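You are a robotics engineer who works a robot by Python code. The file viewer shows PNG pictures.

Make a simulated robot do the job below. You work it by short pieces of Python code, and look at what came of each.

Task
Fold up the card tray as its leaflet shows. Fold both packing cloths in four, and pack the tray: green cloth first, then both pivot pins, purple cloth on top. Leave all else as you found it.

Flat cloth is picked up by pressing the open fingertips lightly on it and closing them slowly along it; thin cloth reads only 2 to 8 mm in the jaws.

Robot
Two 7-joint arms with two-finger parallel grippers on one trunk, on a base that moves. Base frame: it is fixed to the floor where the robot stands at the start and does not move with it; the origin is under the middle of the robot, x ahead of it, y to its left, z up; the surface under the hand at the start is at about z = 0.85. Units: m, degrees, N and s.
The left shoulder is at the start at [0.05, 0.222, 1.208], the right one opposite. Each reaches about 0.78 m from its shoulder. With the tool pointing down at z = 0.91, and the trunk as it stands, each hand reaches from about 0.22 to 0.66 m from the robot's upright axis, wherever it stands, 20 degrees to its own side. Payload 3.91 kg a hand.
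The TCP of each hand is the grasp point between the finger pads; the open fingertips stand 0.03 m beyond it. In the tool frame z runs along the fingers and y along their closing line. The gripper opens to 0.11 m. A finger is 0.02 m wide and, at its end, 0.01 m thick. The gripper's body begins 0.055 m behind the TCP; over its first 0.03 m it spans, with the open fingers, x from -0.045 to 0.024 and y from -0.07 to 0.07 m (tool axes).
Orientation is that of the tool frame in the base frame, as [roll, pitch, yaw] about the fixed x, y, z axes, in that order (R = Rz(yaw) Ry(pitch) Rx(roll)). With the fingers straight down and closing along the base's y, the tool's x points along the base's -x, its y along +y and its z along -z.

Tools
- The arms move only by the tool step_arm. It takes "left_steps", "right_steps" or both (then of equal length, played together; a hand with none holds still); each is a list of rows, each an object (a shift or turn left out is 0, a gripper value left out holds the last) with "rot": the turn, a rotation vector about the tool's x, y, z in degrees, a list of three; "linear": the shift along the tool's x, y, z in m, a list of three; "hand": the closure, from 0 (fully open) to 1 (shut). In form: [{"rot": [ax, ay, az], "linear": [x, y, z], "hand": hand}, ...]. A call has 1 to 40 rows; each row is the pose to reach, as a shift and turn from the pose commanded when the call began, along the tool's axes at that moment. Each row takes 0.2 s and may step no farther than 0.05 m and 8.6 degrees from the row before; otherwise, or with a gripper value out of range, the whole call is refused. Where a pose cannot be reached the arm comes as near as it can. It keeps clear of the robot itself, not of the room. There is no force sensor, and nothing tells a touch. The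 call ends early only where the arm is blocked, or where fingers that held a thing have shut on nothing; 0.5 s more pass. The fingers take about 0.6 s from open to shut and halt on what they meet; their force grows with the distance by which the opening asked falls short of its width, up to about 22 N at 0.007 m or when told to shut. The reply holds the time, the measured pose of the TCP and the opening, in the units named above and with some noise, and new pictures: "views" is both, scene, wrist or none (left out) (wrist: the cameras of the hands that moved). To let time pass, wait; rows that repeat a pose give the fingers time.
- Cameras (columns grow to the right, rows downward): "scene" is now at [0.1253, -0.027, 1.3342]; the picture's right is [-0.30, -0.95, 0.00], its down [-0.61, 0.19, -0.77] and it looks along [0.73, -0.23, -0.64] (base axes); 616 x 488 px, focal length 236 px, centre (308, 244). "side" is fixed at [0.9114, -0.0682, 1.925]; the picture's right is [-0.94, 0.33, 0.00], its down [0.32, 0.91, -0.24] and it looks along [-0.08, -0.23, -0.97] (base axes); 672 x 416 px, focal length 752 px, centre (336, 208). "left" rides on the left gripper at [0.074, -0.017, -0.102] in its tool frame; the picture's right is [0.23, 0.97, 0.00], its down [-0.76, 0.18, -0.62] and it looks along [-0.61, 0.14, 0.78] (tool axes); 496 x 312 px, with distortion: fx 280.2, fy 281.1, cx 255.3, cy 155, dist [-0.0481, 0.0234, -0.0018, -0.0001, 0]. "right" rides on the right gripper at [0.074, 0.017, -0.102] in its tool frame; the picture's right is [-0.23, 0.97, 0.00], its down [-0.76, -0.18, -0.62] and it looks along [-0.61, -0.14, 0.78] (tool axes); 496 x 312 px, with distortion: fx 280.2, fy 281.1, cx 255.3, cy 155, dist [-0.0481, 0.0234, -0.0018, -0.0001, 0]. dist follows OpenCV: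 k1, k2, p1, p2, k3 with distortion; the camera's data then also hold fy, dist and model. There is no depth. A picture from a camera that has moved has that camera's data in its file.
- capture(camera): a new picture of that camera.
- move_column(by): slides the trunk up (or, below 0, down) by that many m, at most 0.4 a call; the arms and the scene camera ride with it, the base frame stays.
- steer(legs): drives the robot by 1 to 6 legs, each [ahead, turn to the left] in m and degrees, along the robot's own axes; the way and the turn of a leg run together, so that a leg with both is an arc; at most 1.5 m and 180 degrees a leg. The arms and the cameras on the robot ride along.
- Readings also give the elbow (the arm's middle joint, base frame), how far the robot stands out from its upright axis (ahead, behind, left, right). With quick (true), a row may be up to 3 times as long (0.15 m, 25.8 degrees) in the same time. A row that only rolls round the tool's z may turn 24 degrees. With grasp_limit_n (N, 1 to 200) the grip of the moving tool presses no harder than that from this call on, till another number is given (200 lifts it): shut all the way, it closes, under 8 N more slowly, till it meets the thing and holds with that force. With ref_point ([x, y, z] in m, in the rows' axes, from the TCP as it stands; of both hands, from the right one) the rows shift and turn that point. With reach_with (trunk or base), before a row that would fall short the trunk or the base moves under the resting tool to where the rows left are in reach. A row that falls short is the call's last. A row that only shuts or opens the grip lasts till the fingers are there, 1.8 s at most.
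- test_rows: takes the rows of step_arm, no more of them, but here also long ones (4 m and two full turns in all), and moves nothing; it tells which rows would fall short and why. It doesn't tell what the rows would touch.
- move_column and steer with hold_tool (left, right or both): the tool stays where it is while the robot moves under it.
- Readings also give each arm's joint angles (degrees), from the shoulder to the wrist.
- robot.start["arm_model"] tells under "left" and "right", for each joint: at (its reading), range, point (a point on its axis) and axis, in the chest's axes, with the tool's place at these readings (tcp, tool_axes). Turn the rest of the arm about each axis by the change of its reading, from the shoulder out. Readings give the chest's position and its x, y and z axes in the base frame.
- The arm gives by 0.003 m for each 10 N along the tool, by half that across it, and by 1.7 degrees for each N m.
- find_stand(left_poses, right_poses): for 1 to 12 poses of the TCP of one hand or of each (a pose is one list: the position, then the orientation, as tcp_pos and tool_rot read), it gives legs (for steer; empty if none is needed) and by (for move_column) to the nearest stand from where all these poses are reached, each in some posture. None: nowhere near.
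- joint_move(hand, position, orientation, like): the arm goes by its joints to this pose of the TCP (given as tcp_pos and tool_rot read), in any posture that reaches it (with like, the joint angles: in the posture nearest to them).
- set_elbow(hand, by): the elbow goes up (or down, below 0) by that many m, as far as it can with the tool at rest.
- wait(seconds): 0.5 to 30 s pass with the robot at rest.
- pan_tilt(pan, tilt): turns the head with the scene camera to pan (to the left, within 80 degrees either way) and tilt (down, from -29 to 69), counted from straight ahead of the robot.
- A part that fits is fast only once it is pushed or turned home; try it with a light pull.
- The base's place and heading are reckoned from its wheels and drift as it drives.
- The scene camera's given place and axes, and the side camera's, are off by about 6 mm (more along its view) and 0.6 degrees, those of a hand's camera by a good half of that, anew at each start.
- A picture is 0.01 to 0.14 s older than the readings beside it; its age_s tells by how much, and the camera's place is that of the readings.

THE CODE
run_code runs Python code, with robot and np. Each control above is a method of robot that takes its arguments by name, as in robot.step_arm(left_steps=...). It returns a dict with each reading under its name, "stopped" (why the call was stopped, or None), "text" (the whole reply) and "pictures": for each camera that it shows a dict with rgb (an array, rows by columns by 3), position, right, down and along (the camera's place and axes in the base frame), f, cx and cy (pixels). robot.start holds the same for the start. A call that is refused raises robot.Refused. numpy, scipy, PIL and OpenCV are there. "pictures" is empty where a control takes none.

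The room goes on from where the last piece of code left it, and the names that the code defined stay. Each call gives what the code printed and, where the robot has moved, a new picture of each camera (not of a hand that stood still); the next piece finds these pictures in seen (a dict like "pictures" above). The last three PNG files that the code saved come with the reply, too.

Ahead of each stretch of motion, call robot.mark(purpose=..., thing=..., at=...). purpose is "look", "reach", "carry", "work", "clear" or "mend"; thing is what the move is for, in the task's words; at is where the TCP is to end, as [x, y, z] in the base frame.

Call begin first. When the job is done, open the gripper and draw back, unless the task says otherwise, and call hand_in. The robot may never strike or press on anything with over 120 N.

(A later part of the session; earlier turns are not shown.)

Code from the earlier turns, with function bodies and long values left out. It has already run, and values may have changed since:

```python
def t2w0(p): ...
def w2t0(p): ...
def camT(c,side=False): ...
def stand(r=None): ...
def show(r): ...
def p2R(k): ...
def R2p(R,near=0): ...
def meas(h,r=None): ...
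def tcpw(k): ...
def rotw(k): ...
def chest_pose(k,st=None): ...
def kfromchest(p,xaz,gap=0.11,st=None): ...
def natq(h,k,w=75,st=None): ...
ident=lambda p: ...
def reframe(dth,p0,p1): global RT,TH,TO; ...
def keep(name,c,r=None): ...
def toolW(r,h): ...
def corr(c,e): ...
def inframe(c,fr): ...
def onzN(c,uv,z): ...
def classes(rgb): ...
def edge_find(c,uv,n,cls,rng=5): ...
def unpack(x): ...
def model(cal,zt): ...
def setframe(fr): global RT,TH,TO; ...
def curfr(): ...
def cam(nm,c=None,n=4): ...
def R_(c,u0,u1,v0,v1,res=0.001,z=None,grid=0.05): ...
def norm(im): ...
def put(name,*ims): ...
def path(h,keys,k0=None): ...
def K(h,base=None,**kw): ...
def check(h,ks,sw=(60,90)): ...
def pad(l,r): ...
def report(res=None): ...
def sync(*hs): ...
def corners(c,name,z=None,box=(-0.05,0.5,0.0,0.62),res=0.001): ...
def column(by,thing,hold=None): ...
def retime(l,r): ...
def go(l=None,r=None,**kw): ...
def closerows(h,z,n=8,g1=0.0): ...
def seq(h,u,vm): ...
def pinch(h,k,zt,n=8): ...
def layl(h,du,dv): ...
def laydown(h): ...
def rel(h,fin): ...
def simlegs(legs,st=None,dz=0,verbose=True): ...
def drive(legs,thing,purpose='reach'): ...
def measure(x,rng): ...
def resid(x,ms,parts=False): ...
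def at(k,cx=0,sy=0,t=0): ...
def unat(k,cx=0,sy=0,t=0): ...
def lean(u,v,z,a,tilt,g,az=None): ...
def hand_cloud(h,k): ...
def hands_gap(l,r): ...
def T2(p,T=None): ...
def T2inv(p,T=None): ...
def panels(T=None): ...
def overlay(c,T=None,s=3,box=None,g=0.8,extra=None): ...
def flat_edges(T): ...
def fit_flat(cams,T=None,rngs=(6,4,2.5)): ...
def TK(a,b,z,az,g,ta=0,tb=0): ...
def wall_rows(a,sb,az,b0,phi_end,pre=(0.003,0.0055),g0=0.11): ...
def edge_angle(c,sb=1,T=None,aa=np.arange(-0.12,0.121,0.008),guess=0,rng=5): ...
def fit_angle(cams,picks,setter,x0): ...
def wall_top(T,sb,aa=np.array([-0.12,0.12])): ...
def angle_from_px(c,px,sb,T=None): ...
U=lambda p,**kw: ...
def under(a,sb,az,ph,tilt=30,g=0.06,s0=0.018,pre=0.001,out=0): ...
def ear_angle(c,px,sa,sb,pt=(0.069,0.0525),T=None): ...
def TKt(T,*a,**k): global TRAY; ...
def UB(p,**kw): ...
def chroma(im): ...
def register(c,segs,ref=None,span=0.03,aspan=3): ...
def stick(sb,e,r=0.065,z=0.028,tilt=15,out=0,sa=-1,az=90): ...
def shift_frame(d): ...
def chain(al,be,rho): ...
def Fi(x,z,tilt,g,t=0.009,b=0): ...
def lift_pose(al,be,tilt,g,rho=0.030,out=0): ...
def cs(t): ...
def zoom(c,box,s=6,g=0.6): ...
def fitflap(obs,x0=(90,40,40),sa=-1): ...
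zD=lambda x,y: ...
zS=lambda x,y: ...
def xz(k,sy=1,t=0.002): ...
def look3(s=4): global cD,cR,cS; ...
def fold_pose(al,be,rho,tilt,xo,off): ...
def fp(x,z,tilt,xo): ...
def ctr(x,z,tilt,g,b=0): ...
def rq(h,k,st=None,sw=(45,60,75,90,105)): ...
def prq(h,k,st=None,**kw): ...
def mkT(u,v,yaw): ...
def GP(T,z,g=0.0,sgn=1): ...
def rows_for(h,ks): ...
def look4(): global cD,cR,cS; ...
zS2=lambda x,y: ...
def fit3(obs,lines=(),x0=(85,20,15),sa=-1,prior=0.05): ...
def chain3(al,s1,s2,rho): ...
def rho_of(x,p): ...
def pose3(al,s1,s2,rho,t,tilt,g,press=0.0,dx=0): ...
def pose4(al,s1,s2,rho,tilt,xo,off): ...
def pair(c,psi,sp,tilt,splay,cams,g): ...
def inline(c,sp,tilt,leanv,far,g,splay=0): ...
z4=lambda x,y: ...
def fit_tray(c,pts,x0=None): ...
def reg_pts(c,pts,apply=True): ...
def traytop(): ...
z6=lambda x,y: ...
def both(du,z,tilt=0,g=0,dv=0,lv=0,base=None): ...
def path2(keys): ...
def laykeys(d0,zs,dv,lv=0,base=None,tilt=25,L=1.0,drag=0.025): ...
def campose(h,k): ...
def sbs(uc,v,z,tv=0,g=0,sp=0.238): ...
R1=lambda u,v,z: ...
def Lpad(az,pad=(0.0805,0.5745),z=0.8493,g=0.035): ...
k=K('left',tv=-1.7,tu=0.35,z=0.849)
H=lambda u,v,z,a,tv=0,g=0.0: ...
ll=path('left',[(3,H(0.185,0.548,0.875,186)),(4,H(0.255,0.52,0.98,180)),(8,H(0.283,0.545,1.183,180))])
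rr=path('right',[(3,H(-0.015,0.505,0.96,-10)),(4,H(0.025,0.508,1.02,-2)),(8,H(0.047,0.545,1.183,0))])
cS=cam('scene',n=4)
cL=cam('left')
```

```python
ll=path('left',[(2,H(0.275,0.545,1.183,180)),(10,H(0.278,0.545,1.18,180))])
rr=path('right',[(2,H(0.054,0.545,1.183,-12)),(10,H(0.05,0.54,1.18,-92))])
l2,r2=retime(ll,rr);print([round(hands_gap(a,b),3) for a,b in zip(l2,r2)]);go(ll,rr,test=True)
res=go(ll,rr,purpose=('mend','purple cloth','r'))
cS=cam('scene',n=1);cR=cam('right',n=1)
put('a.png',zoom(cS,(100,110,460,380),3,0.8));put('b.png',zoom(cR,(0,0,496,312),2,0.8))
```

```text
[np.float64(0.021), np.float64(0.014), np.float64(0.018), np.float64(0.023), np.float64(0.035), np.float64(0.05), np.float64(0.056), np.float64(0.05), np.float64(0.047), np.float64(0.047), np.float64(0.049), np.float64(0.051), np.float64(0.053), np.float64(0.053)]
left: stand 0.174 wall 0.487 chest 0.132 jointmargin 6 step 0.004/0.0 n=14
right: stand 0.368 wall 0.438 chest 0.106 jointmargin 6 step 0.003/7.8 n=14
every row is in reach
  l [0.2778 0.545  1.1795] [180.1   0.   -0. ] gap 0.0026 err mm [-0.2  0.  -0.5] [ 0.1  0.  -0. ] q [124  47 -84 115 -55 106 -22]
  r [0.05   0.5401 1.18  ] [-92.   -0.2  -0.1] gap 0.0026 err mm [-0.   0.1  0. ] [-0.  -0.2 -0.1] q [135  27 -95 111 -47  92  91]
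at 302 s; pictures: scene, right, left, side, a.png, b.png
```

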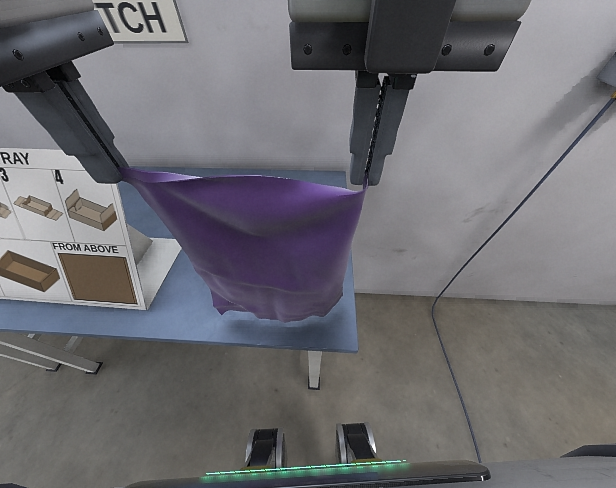

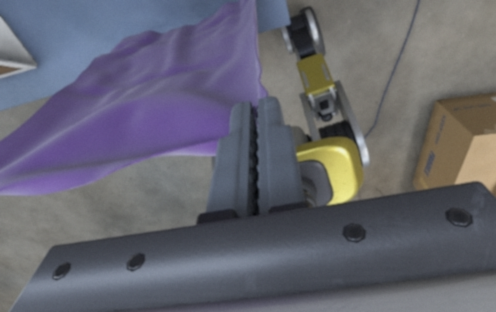

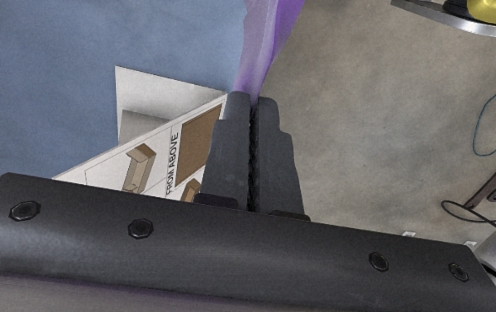

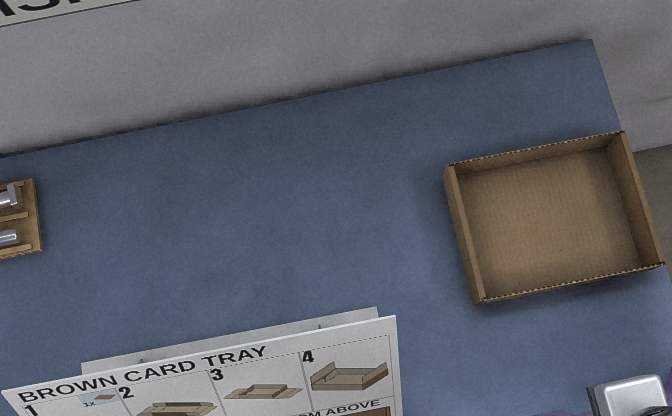

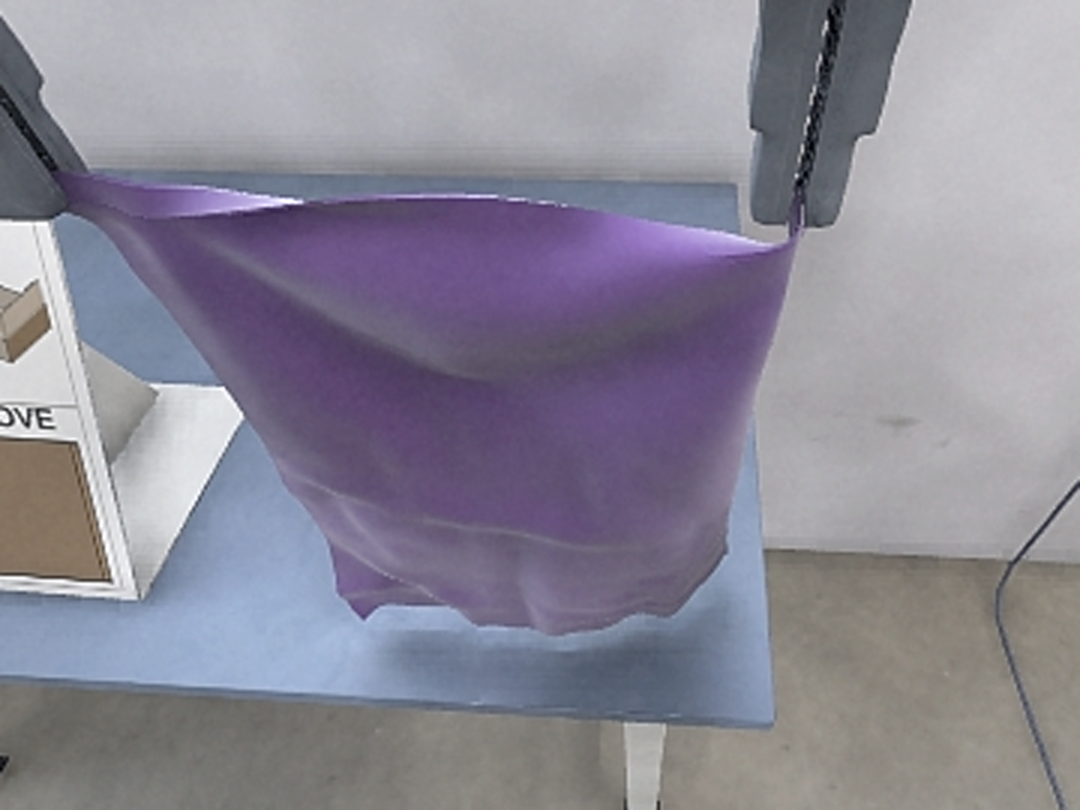

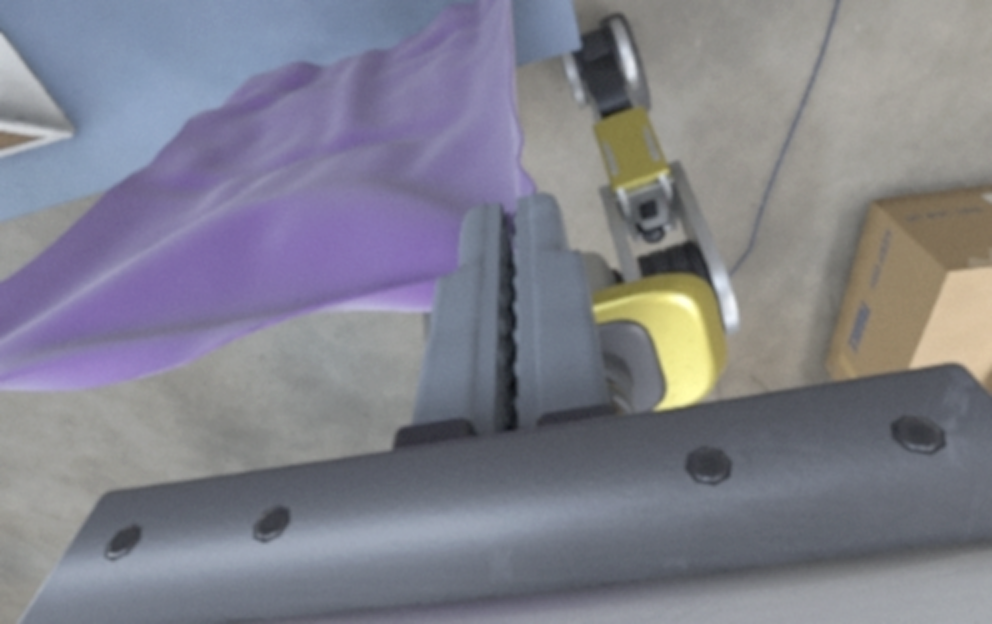

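```python
c1=cam('scene',n=1);c2=cam('scene',n=1);print(np.abs(c1['rgb'].astype(float)-c2['rgb'])[280:330,200:350].mean())
def HH(v,z,tv=0,g=0.0): return H(0.280,v,z,180,tv,g),H(0.048,v-0.008,z,-92,tv,g)
ll,rr=path2([(3,HH(0.56,1.17)),(2,HH(0.545,1.152)),(4,HH(0.48,1.098)),(4,HH(0.415,1.043)),(4,HH(0.375,1.017))])
go(ll,rr,test=True)
res=go(ll,rr,purpose=('work','purple cloth'))
cS=cam('scene',n=2);cD=cam('side',n=2)
put('a.png',zoom(cS,(150,160,420,360),4,0.8));put('b.png',R_(cS,-0.05,0.4,0.35,0.62,0.0005,0.852,0.05))
```

```text
1.260888888888889
left: stand 0.087 wall 0.317 chest 0.116 jointmargin 7 step 0.023/0.0 n=17
right: stand 0.302 wall 0.284 chest 0.127 jointmargin 6 step 0.023/0.0 n=17
every row is in reach
  l [0.2798 0.3746 1.0171] [180.  -0.  -0.] gap 0.0026 err mm [-0.2 -0.4  0.1] [-0. -0. -0.] q [101  34 -96  89 -81  90 -42]
  r [0.0477 0.3669 1.0164] [-92.   -0.1  -0.2] gap 0.0026 err mm [-0.3 -0.1 -0.6] [-0.  -0.1 -0.2] q [ 112   23 -110   89  -70   79   70]
at 305 s; pictures: scene, right, left, side, a.png, b.png
```

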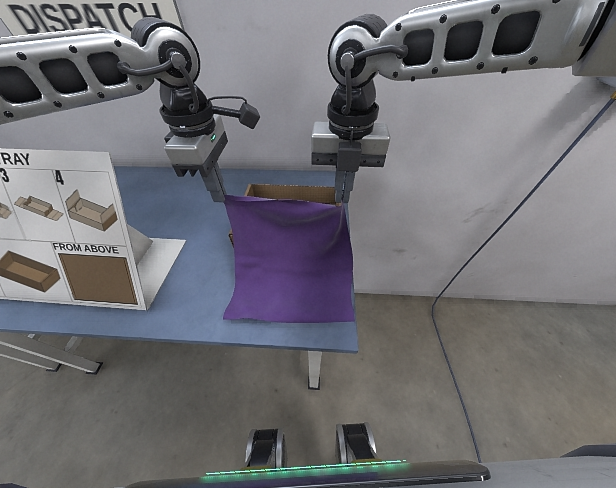

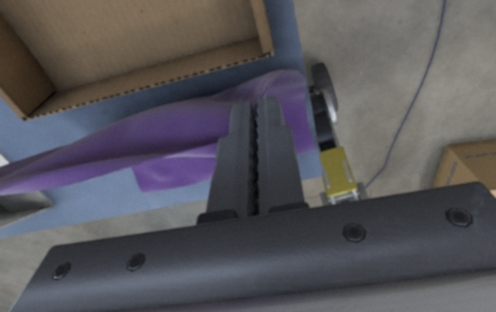

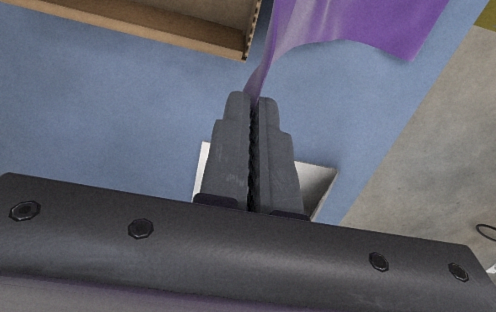

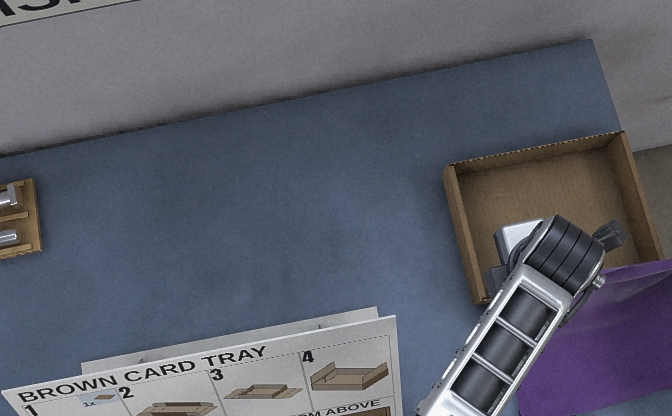

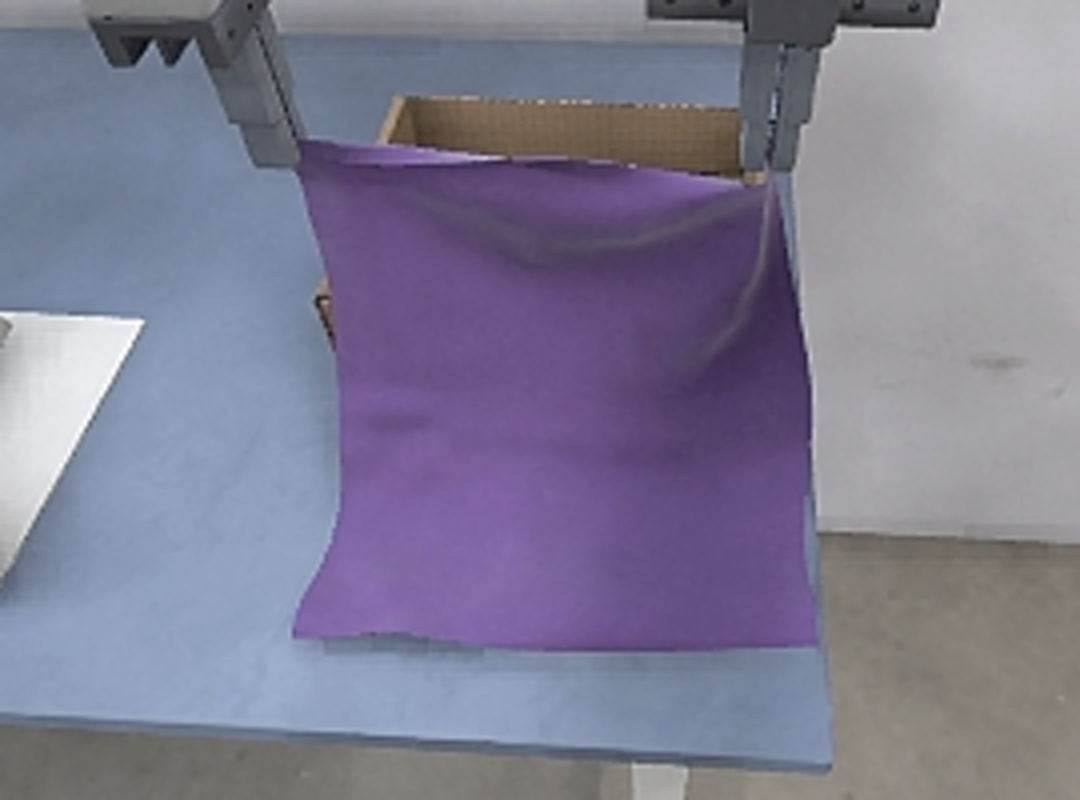

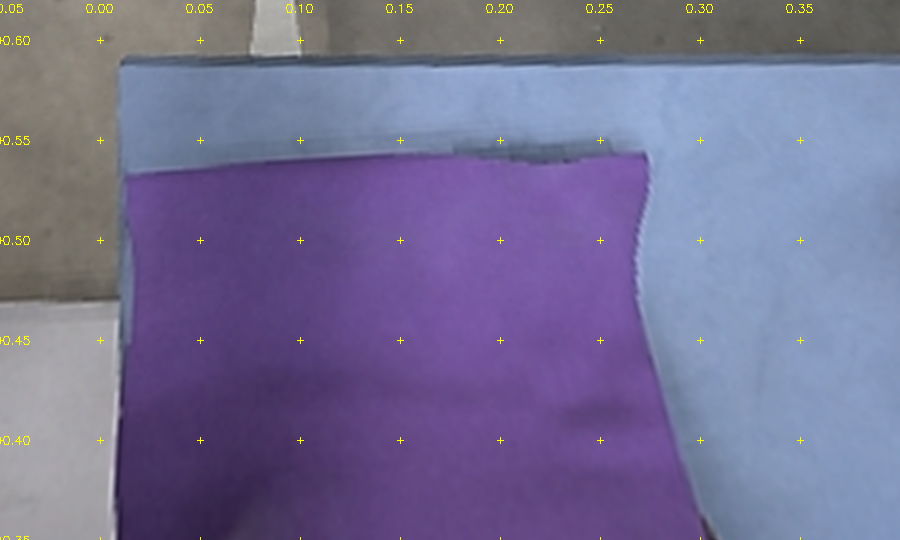

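```python
def H2(v,z,du,g=0.0,tv=0): return H(0.280+du,v,z,180,tv,g),H(0.047+du,v-0.009,z,-92,0,g)
ll,rr=path2([(3,H2(0.405,0.992,-0.008)),(3,H2(0.455,0.95,-0.015)),(3,H2(0.49,0.90,-0.018,tv=-5)),(3,H2(0.503,0.866,-0.018,tv=-8))])
go(ll,rr,test=True)
res=go(ll,rr,purpose=('work','purple cloth'))
cS=cam('scene',n=4);cD=cam('side',n=4);cL=cam('left');cR=cam('right')
put('a.png',R_(cS,-0.05,0.35,0.33,0.62,0.0006,0.852,0.05),R_(cD,-0.05,0.35,0.33,0.62,0.0006,0.86,0.05));put('b.png',zoom(cL,(0,0,496,312),2,0.8));put('c.png',zoom(cR,(0,0,496,312),2,0.8))
```

```text
left: stand 0.087 wall 0.322 chest 0.143 jointmargin 19 step 0.023/2.1 n=12
right: stand 0.304 wall 0.289 chest 0.147 jointmargin 21 step 0.023/0.0 n=12
every row is in reach
  l [0.2614 0.5029 0.8657] [180.2  -0.1  -8.1] gap 0.0026 err mm [-0.6 -0.1 -0.3] [ 0.2 -0.1 -0.1] q [  88   45 -110  126 -113   72  -11]
  r [0.029  0.4937 0.8655] [-92.   -0.1  -0.1] gap 0.0022 err mm [ 0.  -0.3 -0.5] [-0.  -0.1 -0.1] q [ 102   25 -124  118  -94   59   99]
at 308 s; pictures: scene, right, left, side, a.png, b.png, c.png
```

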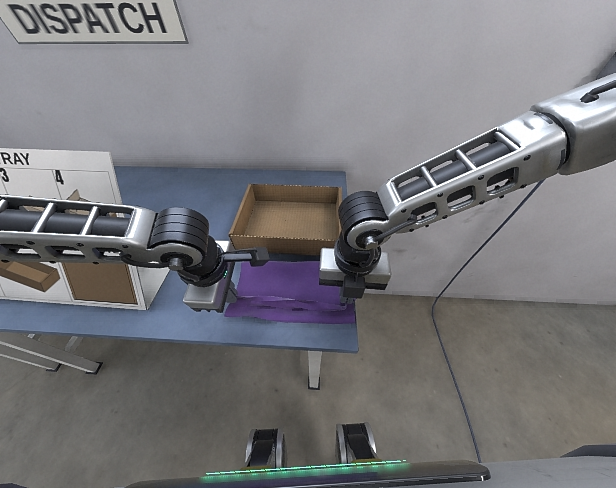

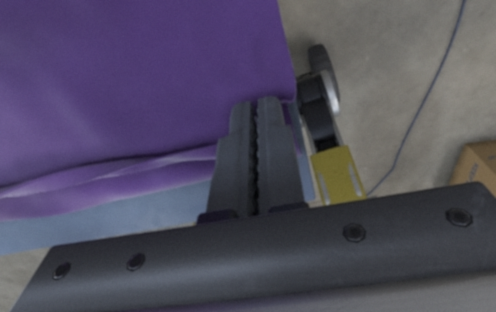

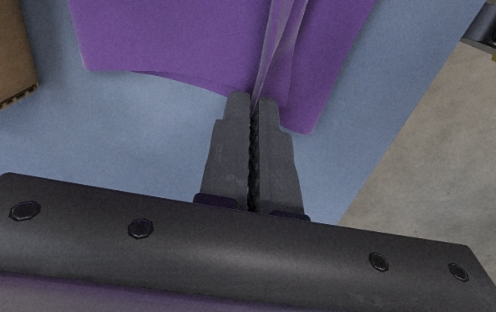

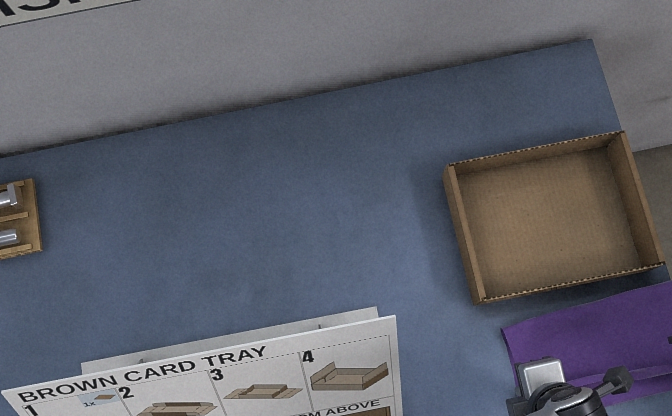

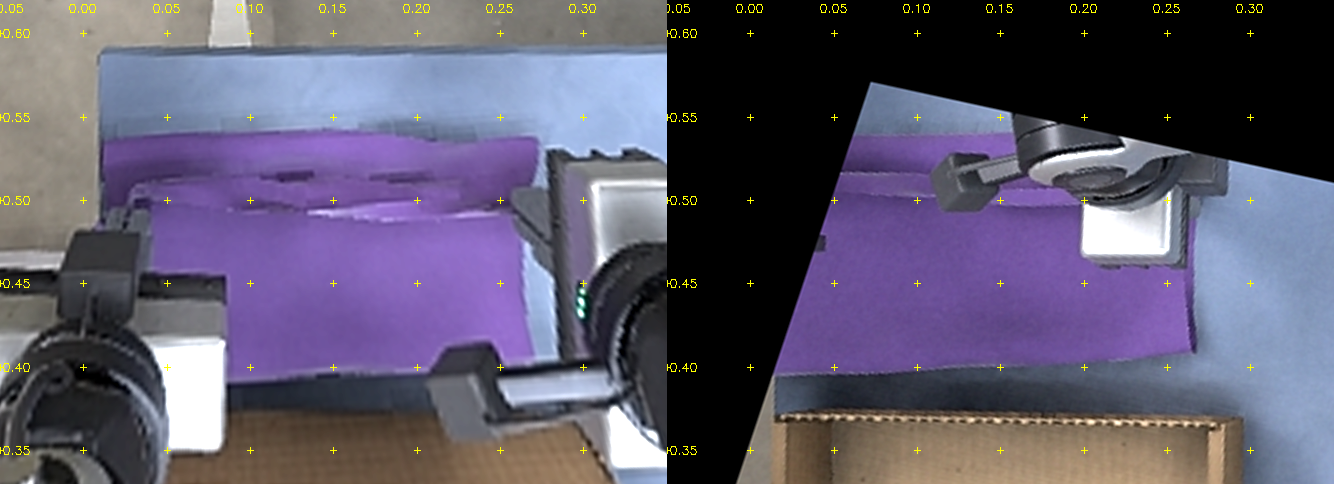

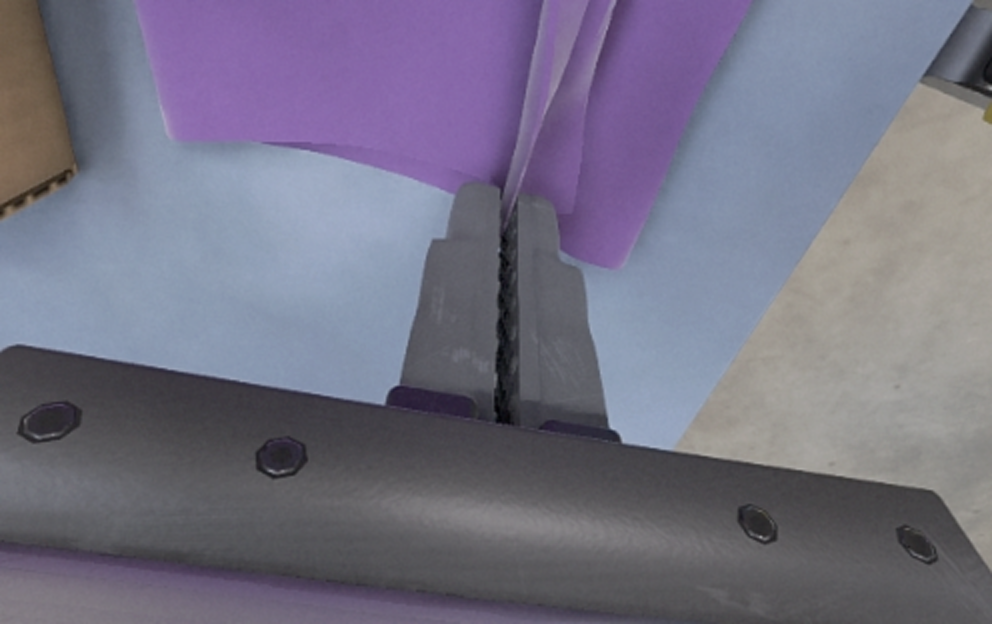

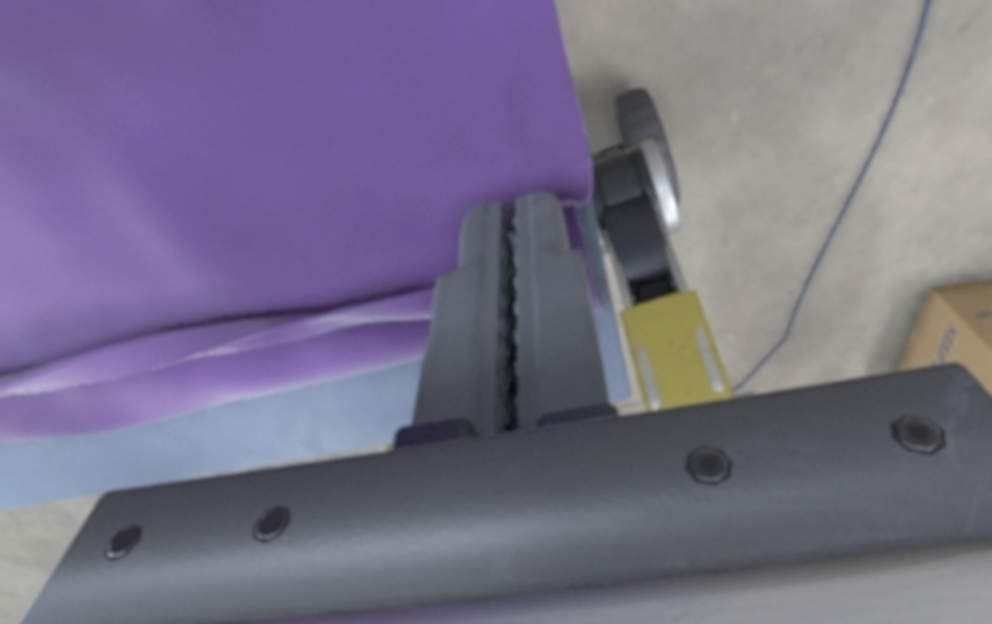

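```python
import inspect,time
c=cam('scene',n=8);cl=cam('left',n=6);cr=cam('right',n=6);cs_=cam('side',n=8)
put('a.png',zoom(c,(150,100,450,330),4,0.6))
put('b.png',zoom(cl,(0,0,496,312),2,0.6),zoom(cr,(0,0,496,312),2,0.6))
put('c.png',R_(c,-0.05,0.35,0.3,0.62,0.0005),R_(cs_,-0.05,0.35,0.3,0.62,0.0005))
print(c['position'],cl['position'],cr['position'])
```

```text
[0.0864 0.7196 1.3047] [0.1904 0.5066 0.9916] [0.0112 0.4194 0.9929]
at 308 s; pictures: a.png, b.png, c.png
```

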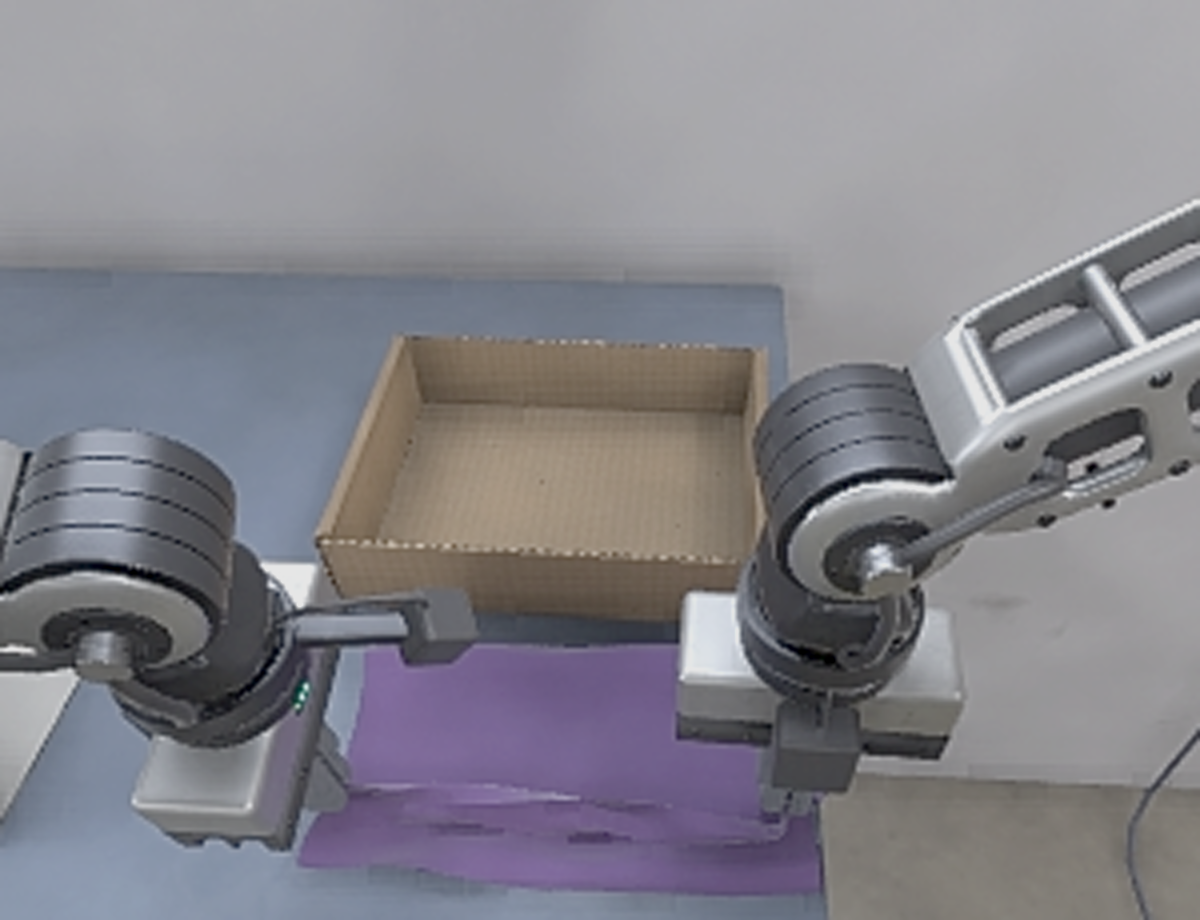

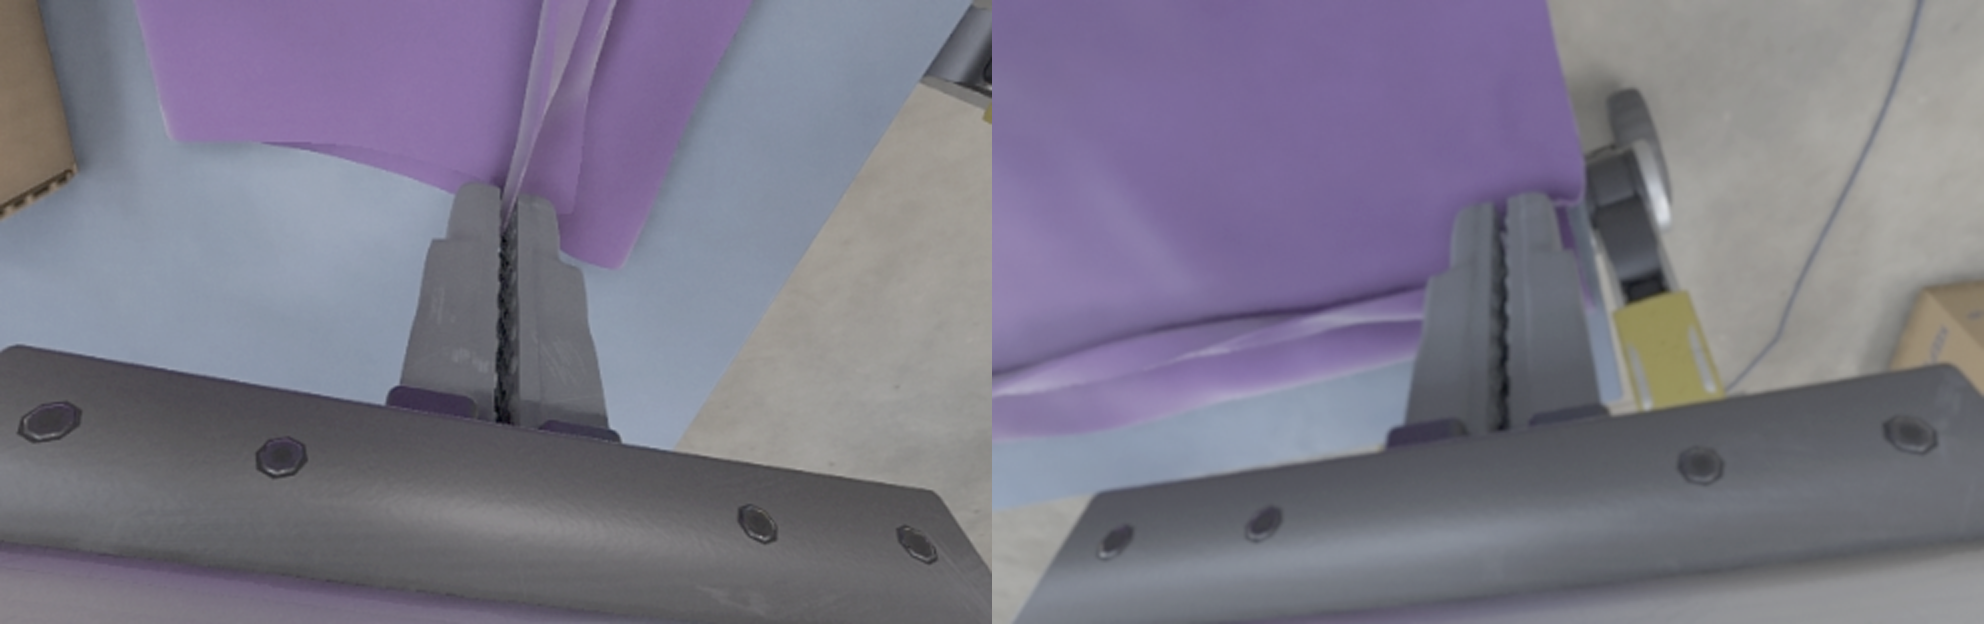

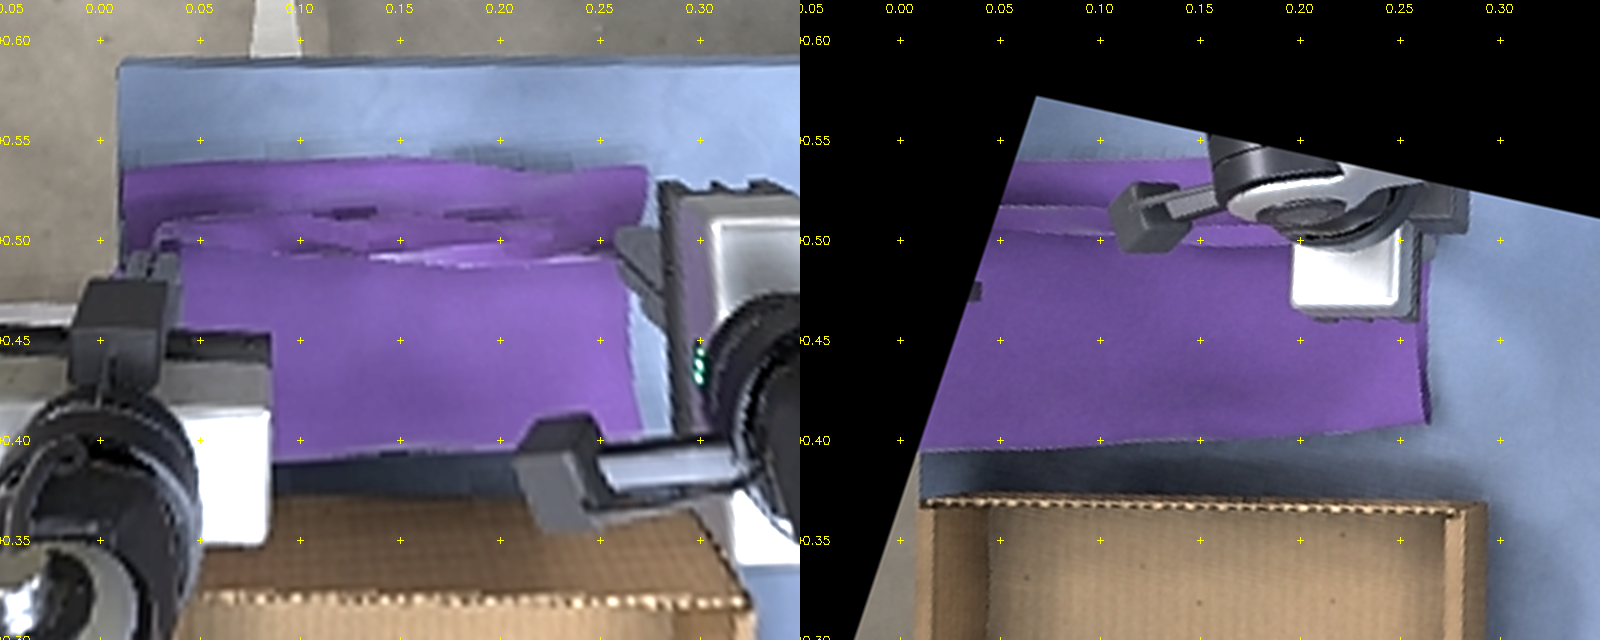

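```python
put('a.png',zoom(cl,(220,0,400,160),7,0.8))
put('b.png',zoom(c,(215,280,365,335),10,0.7))
put('c.png',R_(cl,0.1,0.32,0.36,0.60,0.0003,0.853,0.02))
import os,glob
print([f for f in sorted(glob.glob('*.png'),key=os.path.getmtime)][-12:])
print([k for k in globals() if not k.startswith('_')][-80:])
```

```text
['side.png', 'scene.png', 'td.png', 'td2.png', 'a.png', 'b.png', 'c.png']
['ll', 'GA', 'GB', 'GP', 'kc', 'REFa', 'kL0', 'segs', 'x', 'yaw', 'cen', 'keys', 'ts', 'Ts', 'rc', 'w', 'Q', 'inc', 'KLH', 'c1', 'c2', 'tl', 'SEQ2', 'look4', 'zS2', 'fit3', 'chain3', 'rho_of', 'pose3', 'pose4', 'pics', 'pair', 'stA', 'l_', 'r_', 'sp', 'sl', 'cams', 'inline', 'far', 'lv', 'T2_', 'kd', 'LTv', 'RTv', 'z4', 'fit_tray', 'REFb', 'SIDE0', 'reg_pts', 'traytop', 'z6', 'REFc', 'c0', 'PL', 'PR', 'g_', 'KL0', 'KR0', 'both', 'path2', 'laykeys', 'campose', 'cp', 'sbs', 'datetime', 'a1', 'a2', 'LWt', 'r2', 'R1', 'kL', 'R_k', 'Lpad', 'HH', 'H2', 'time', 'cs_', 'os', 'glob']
at 308 s; pictures: a.png, b.png, c.png
```

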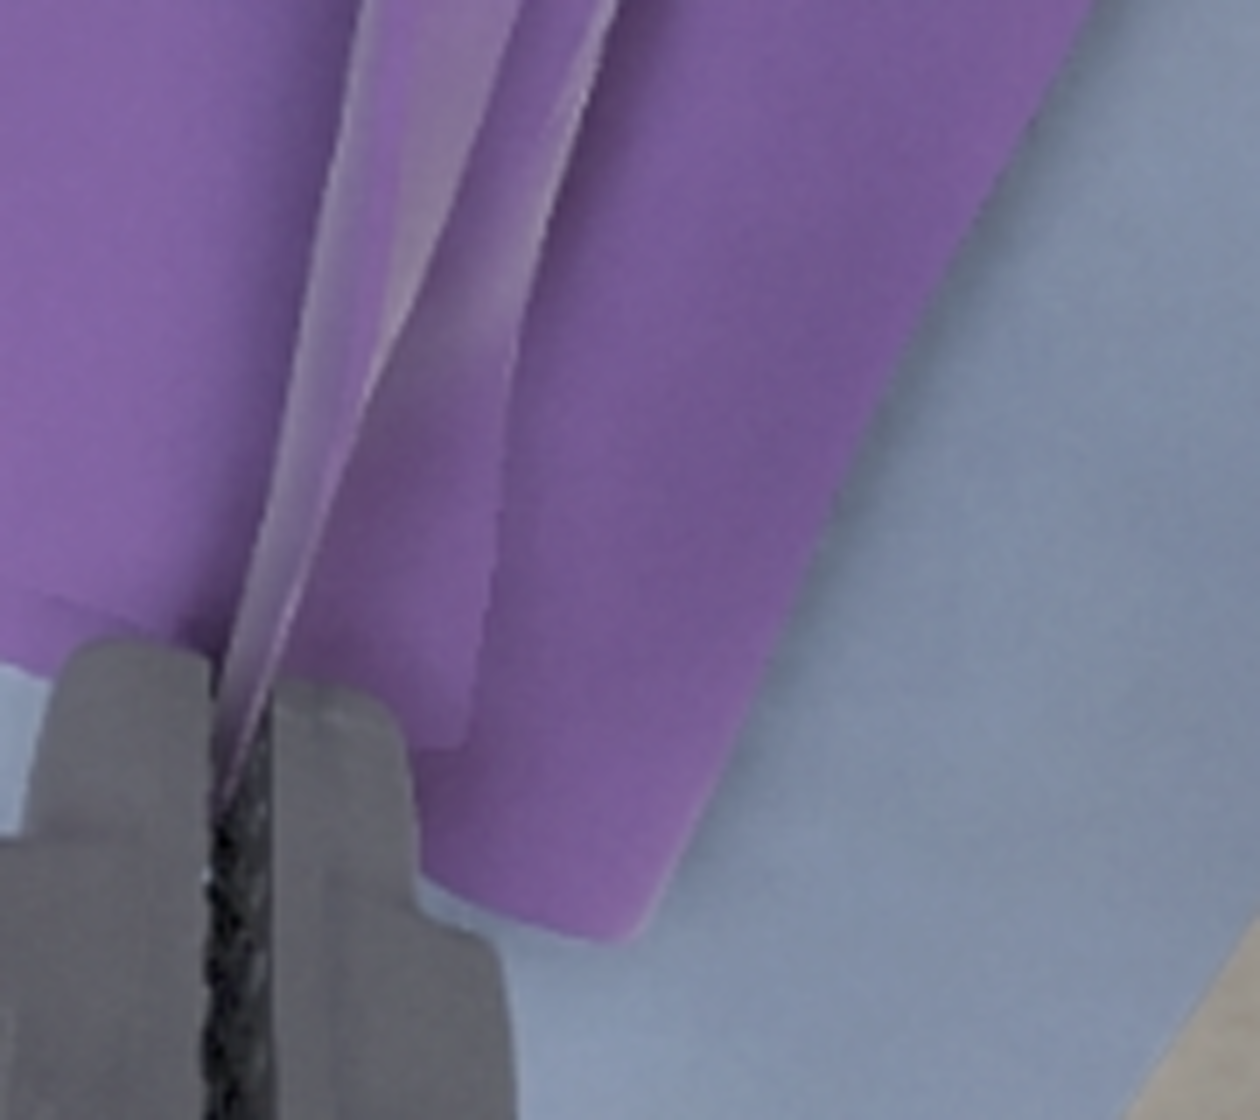

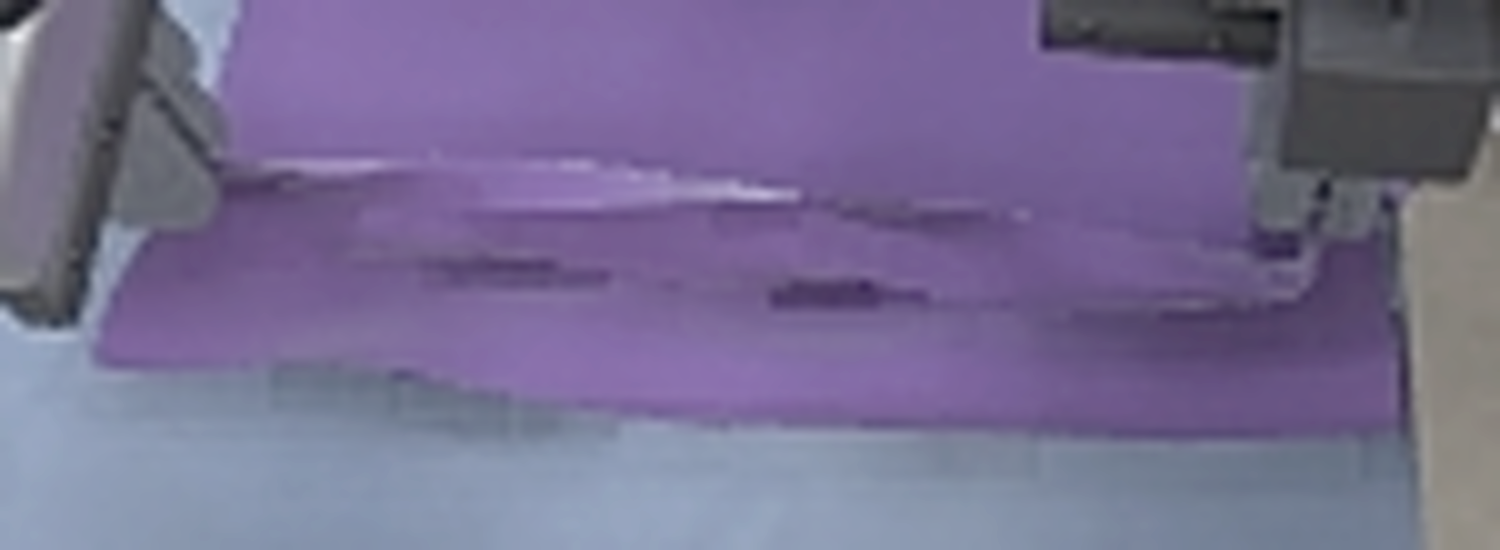

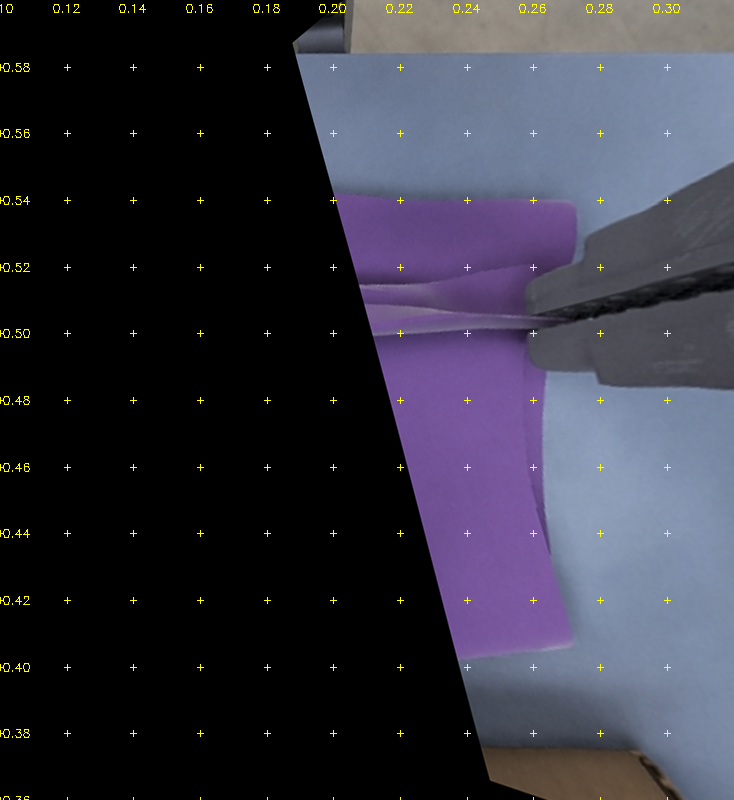

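```python
du=-0.014
l,r=path2([(3,H2(0.495,0.94,du,tv=-6)),(3,H2(0.50,1.04,du,tv=-4)),(3,H2(0.535,1.14,du,tv=-2)),(3,H2(0.565,1.185,du,tv=0))])
print(hands_gap(l,r));go(l,r,test=True)
```

```text
0.0578142864588927
left: stand 0.129 wall 0.448 chest 0.113 jointmargin 6 step 0.039/0.8 n=12
right: stand 0.322 wall 0.403 chest 0.126 jointmargin 6 step 0.039/0.0 n=12
every row is in reach
at 308 s; pictures: scene, side
```

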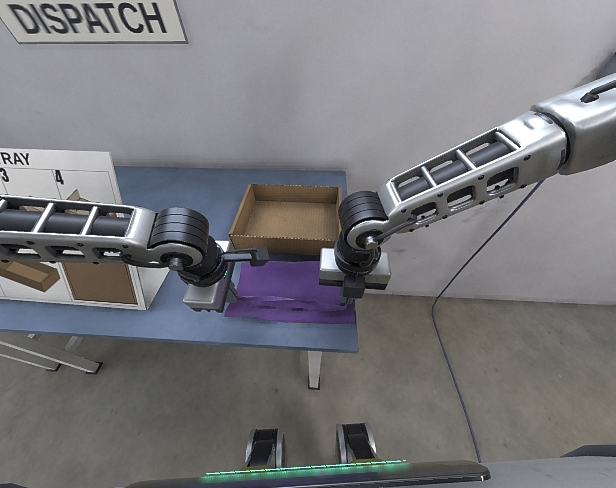

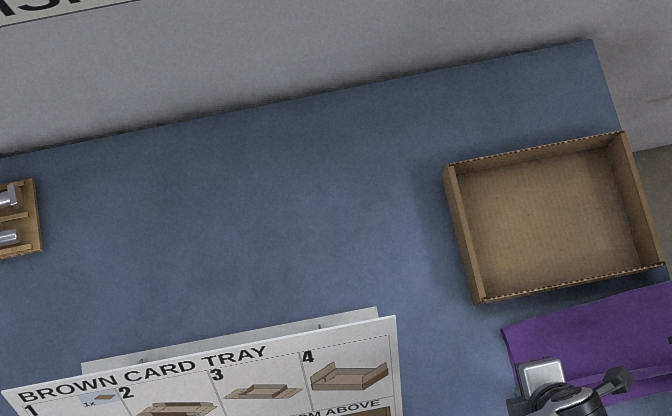

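```python
go(l,r,purpose=('mend','purple cloth'))
c=cam('scene',n=6);cl=cam('left',n=4);cr=cam('right',n=4)
put('a.png',zoom(c,(120,120,500,440),3,0.6))
put('b.png',zoom(cl,(0,0,496,312),2,0.6),zoom(cr,(0,0,496,312),2,0.6))
print(c['position'],cl['position'],cr['position'])
```

```text
l [0.2653 0.5653 1.1849] [180.1   0.   -0.2] gap 0.0026 err mm [-0.7  0.3 -0.1] [ 0.1  0.  -0.2] q [125  46 -82 118 -52 106 -17]
  r [0.0325 0.5563 1.1851] [-92.1  -0.1  -0.2] gap 0.0026 err mm [-0.5  0.3  0.1] [-0.1 -0.1 -0.2] q [137  31 -94 115 -45  92  92]
[0.0864 0.7195 1.3049] [0.194  0.5515 1.3095] [0.0147 0.4818 1.312 ]
at 313 s; pictures: scene, right, left, side, a.png, b.png
```

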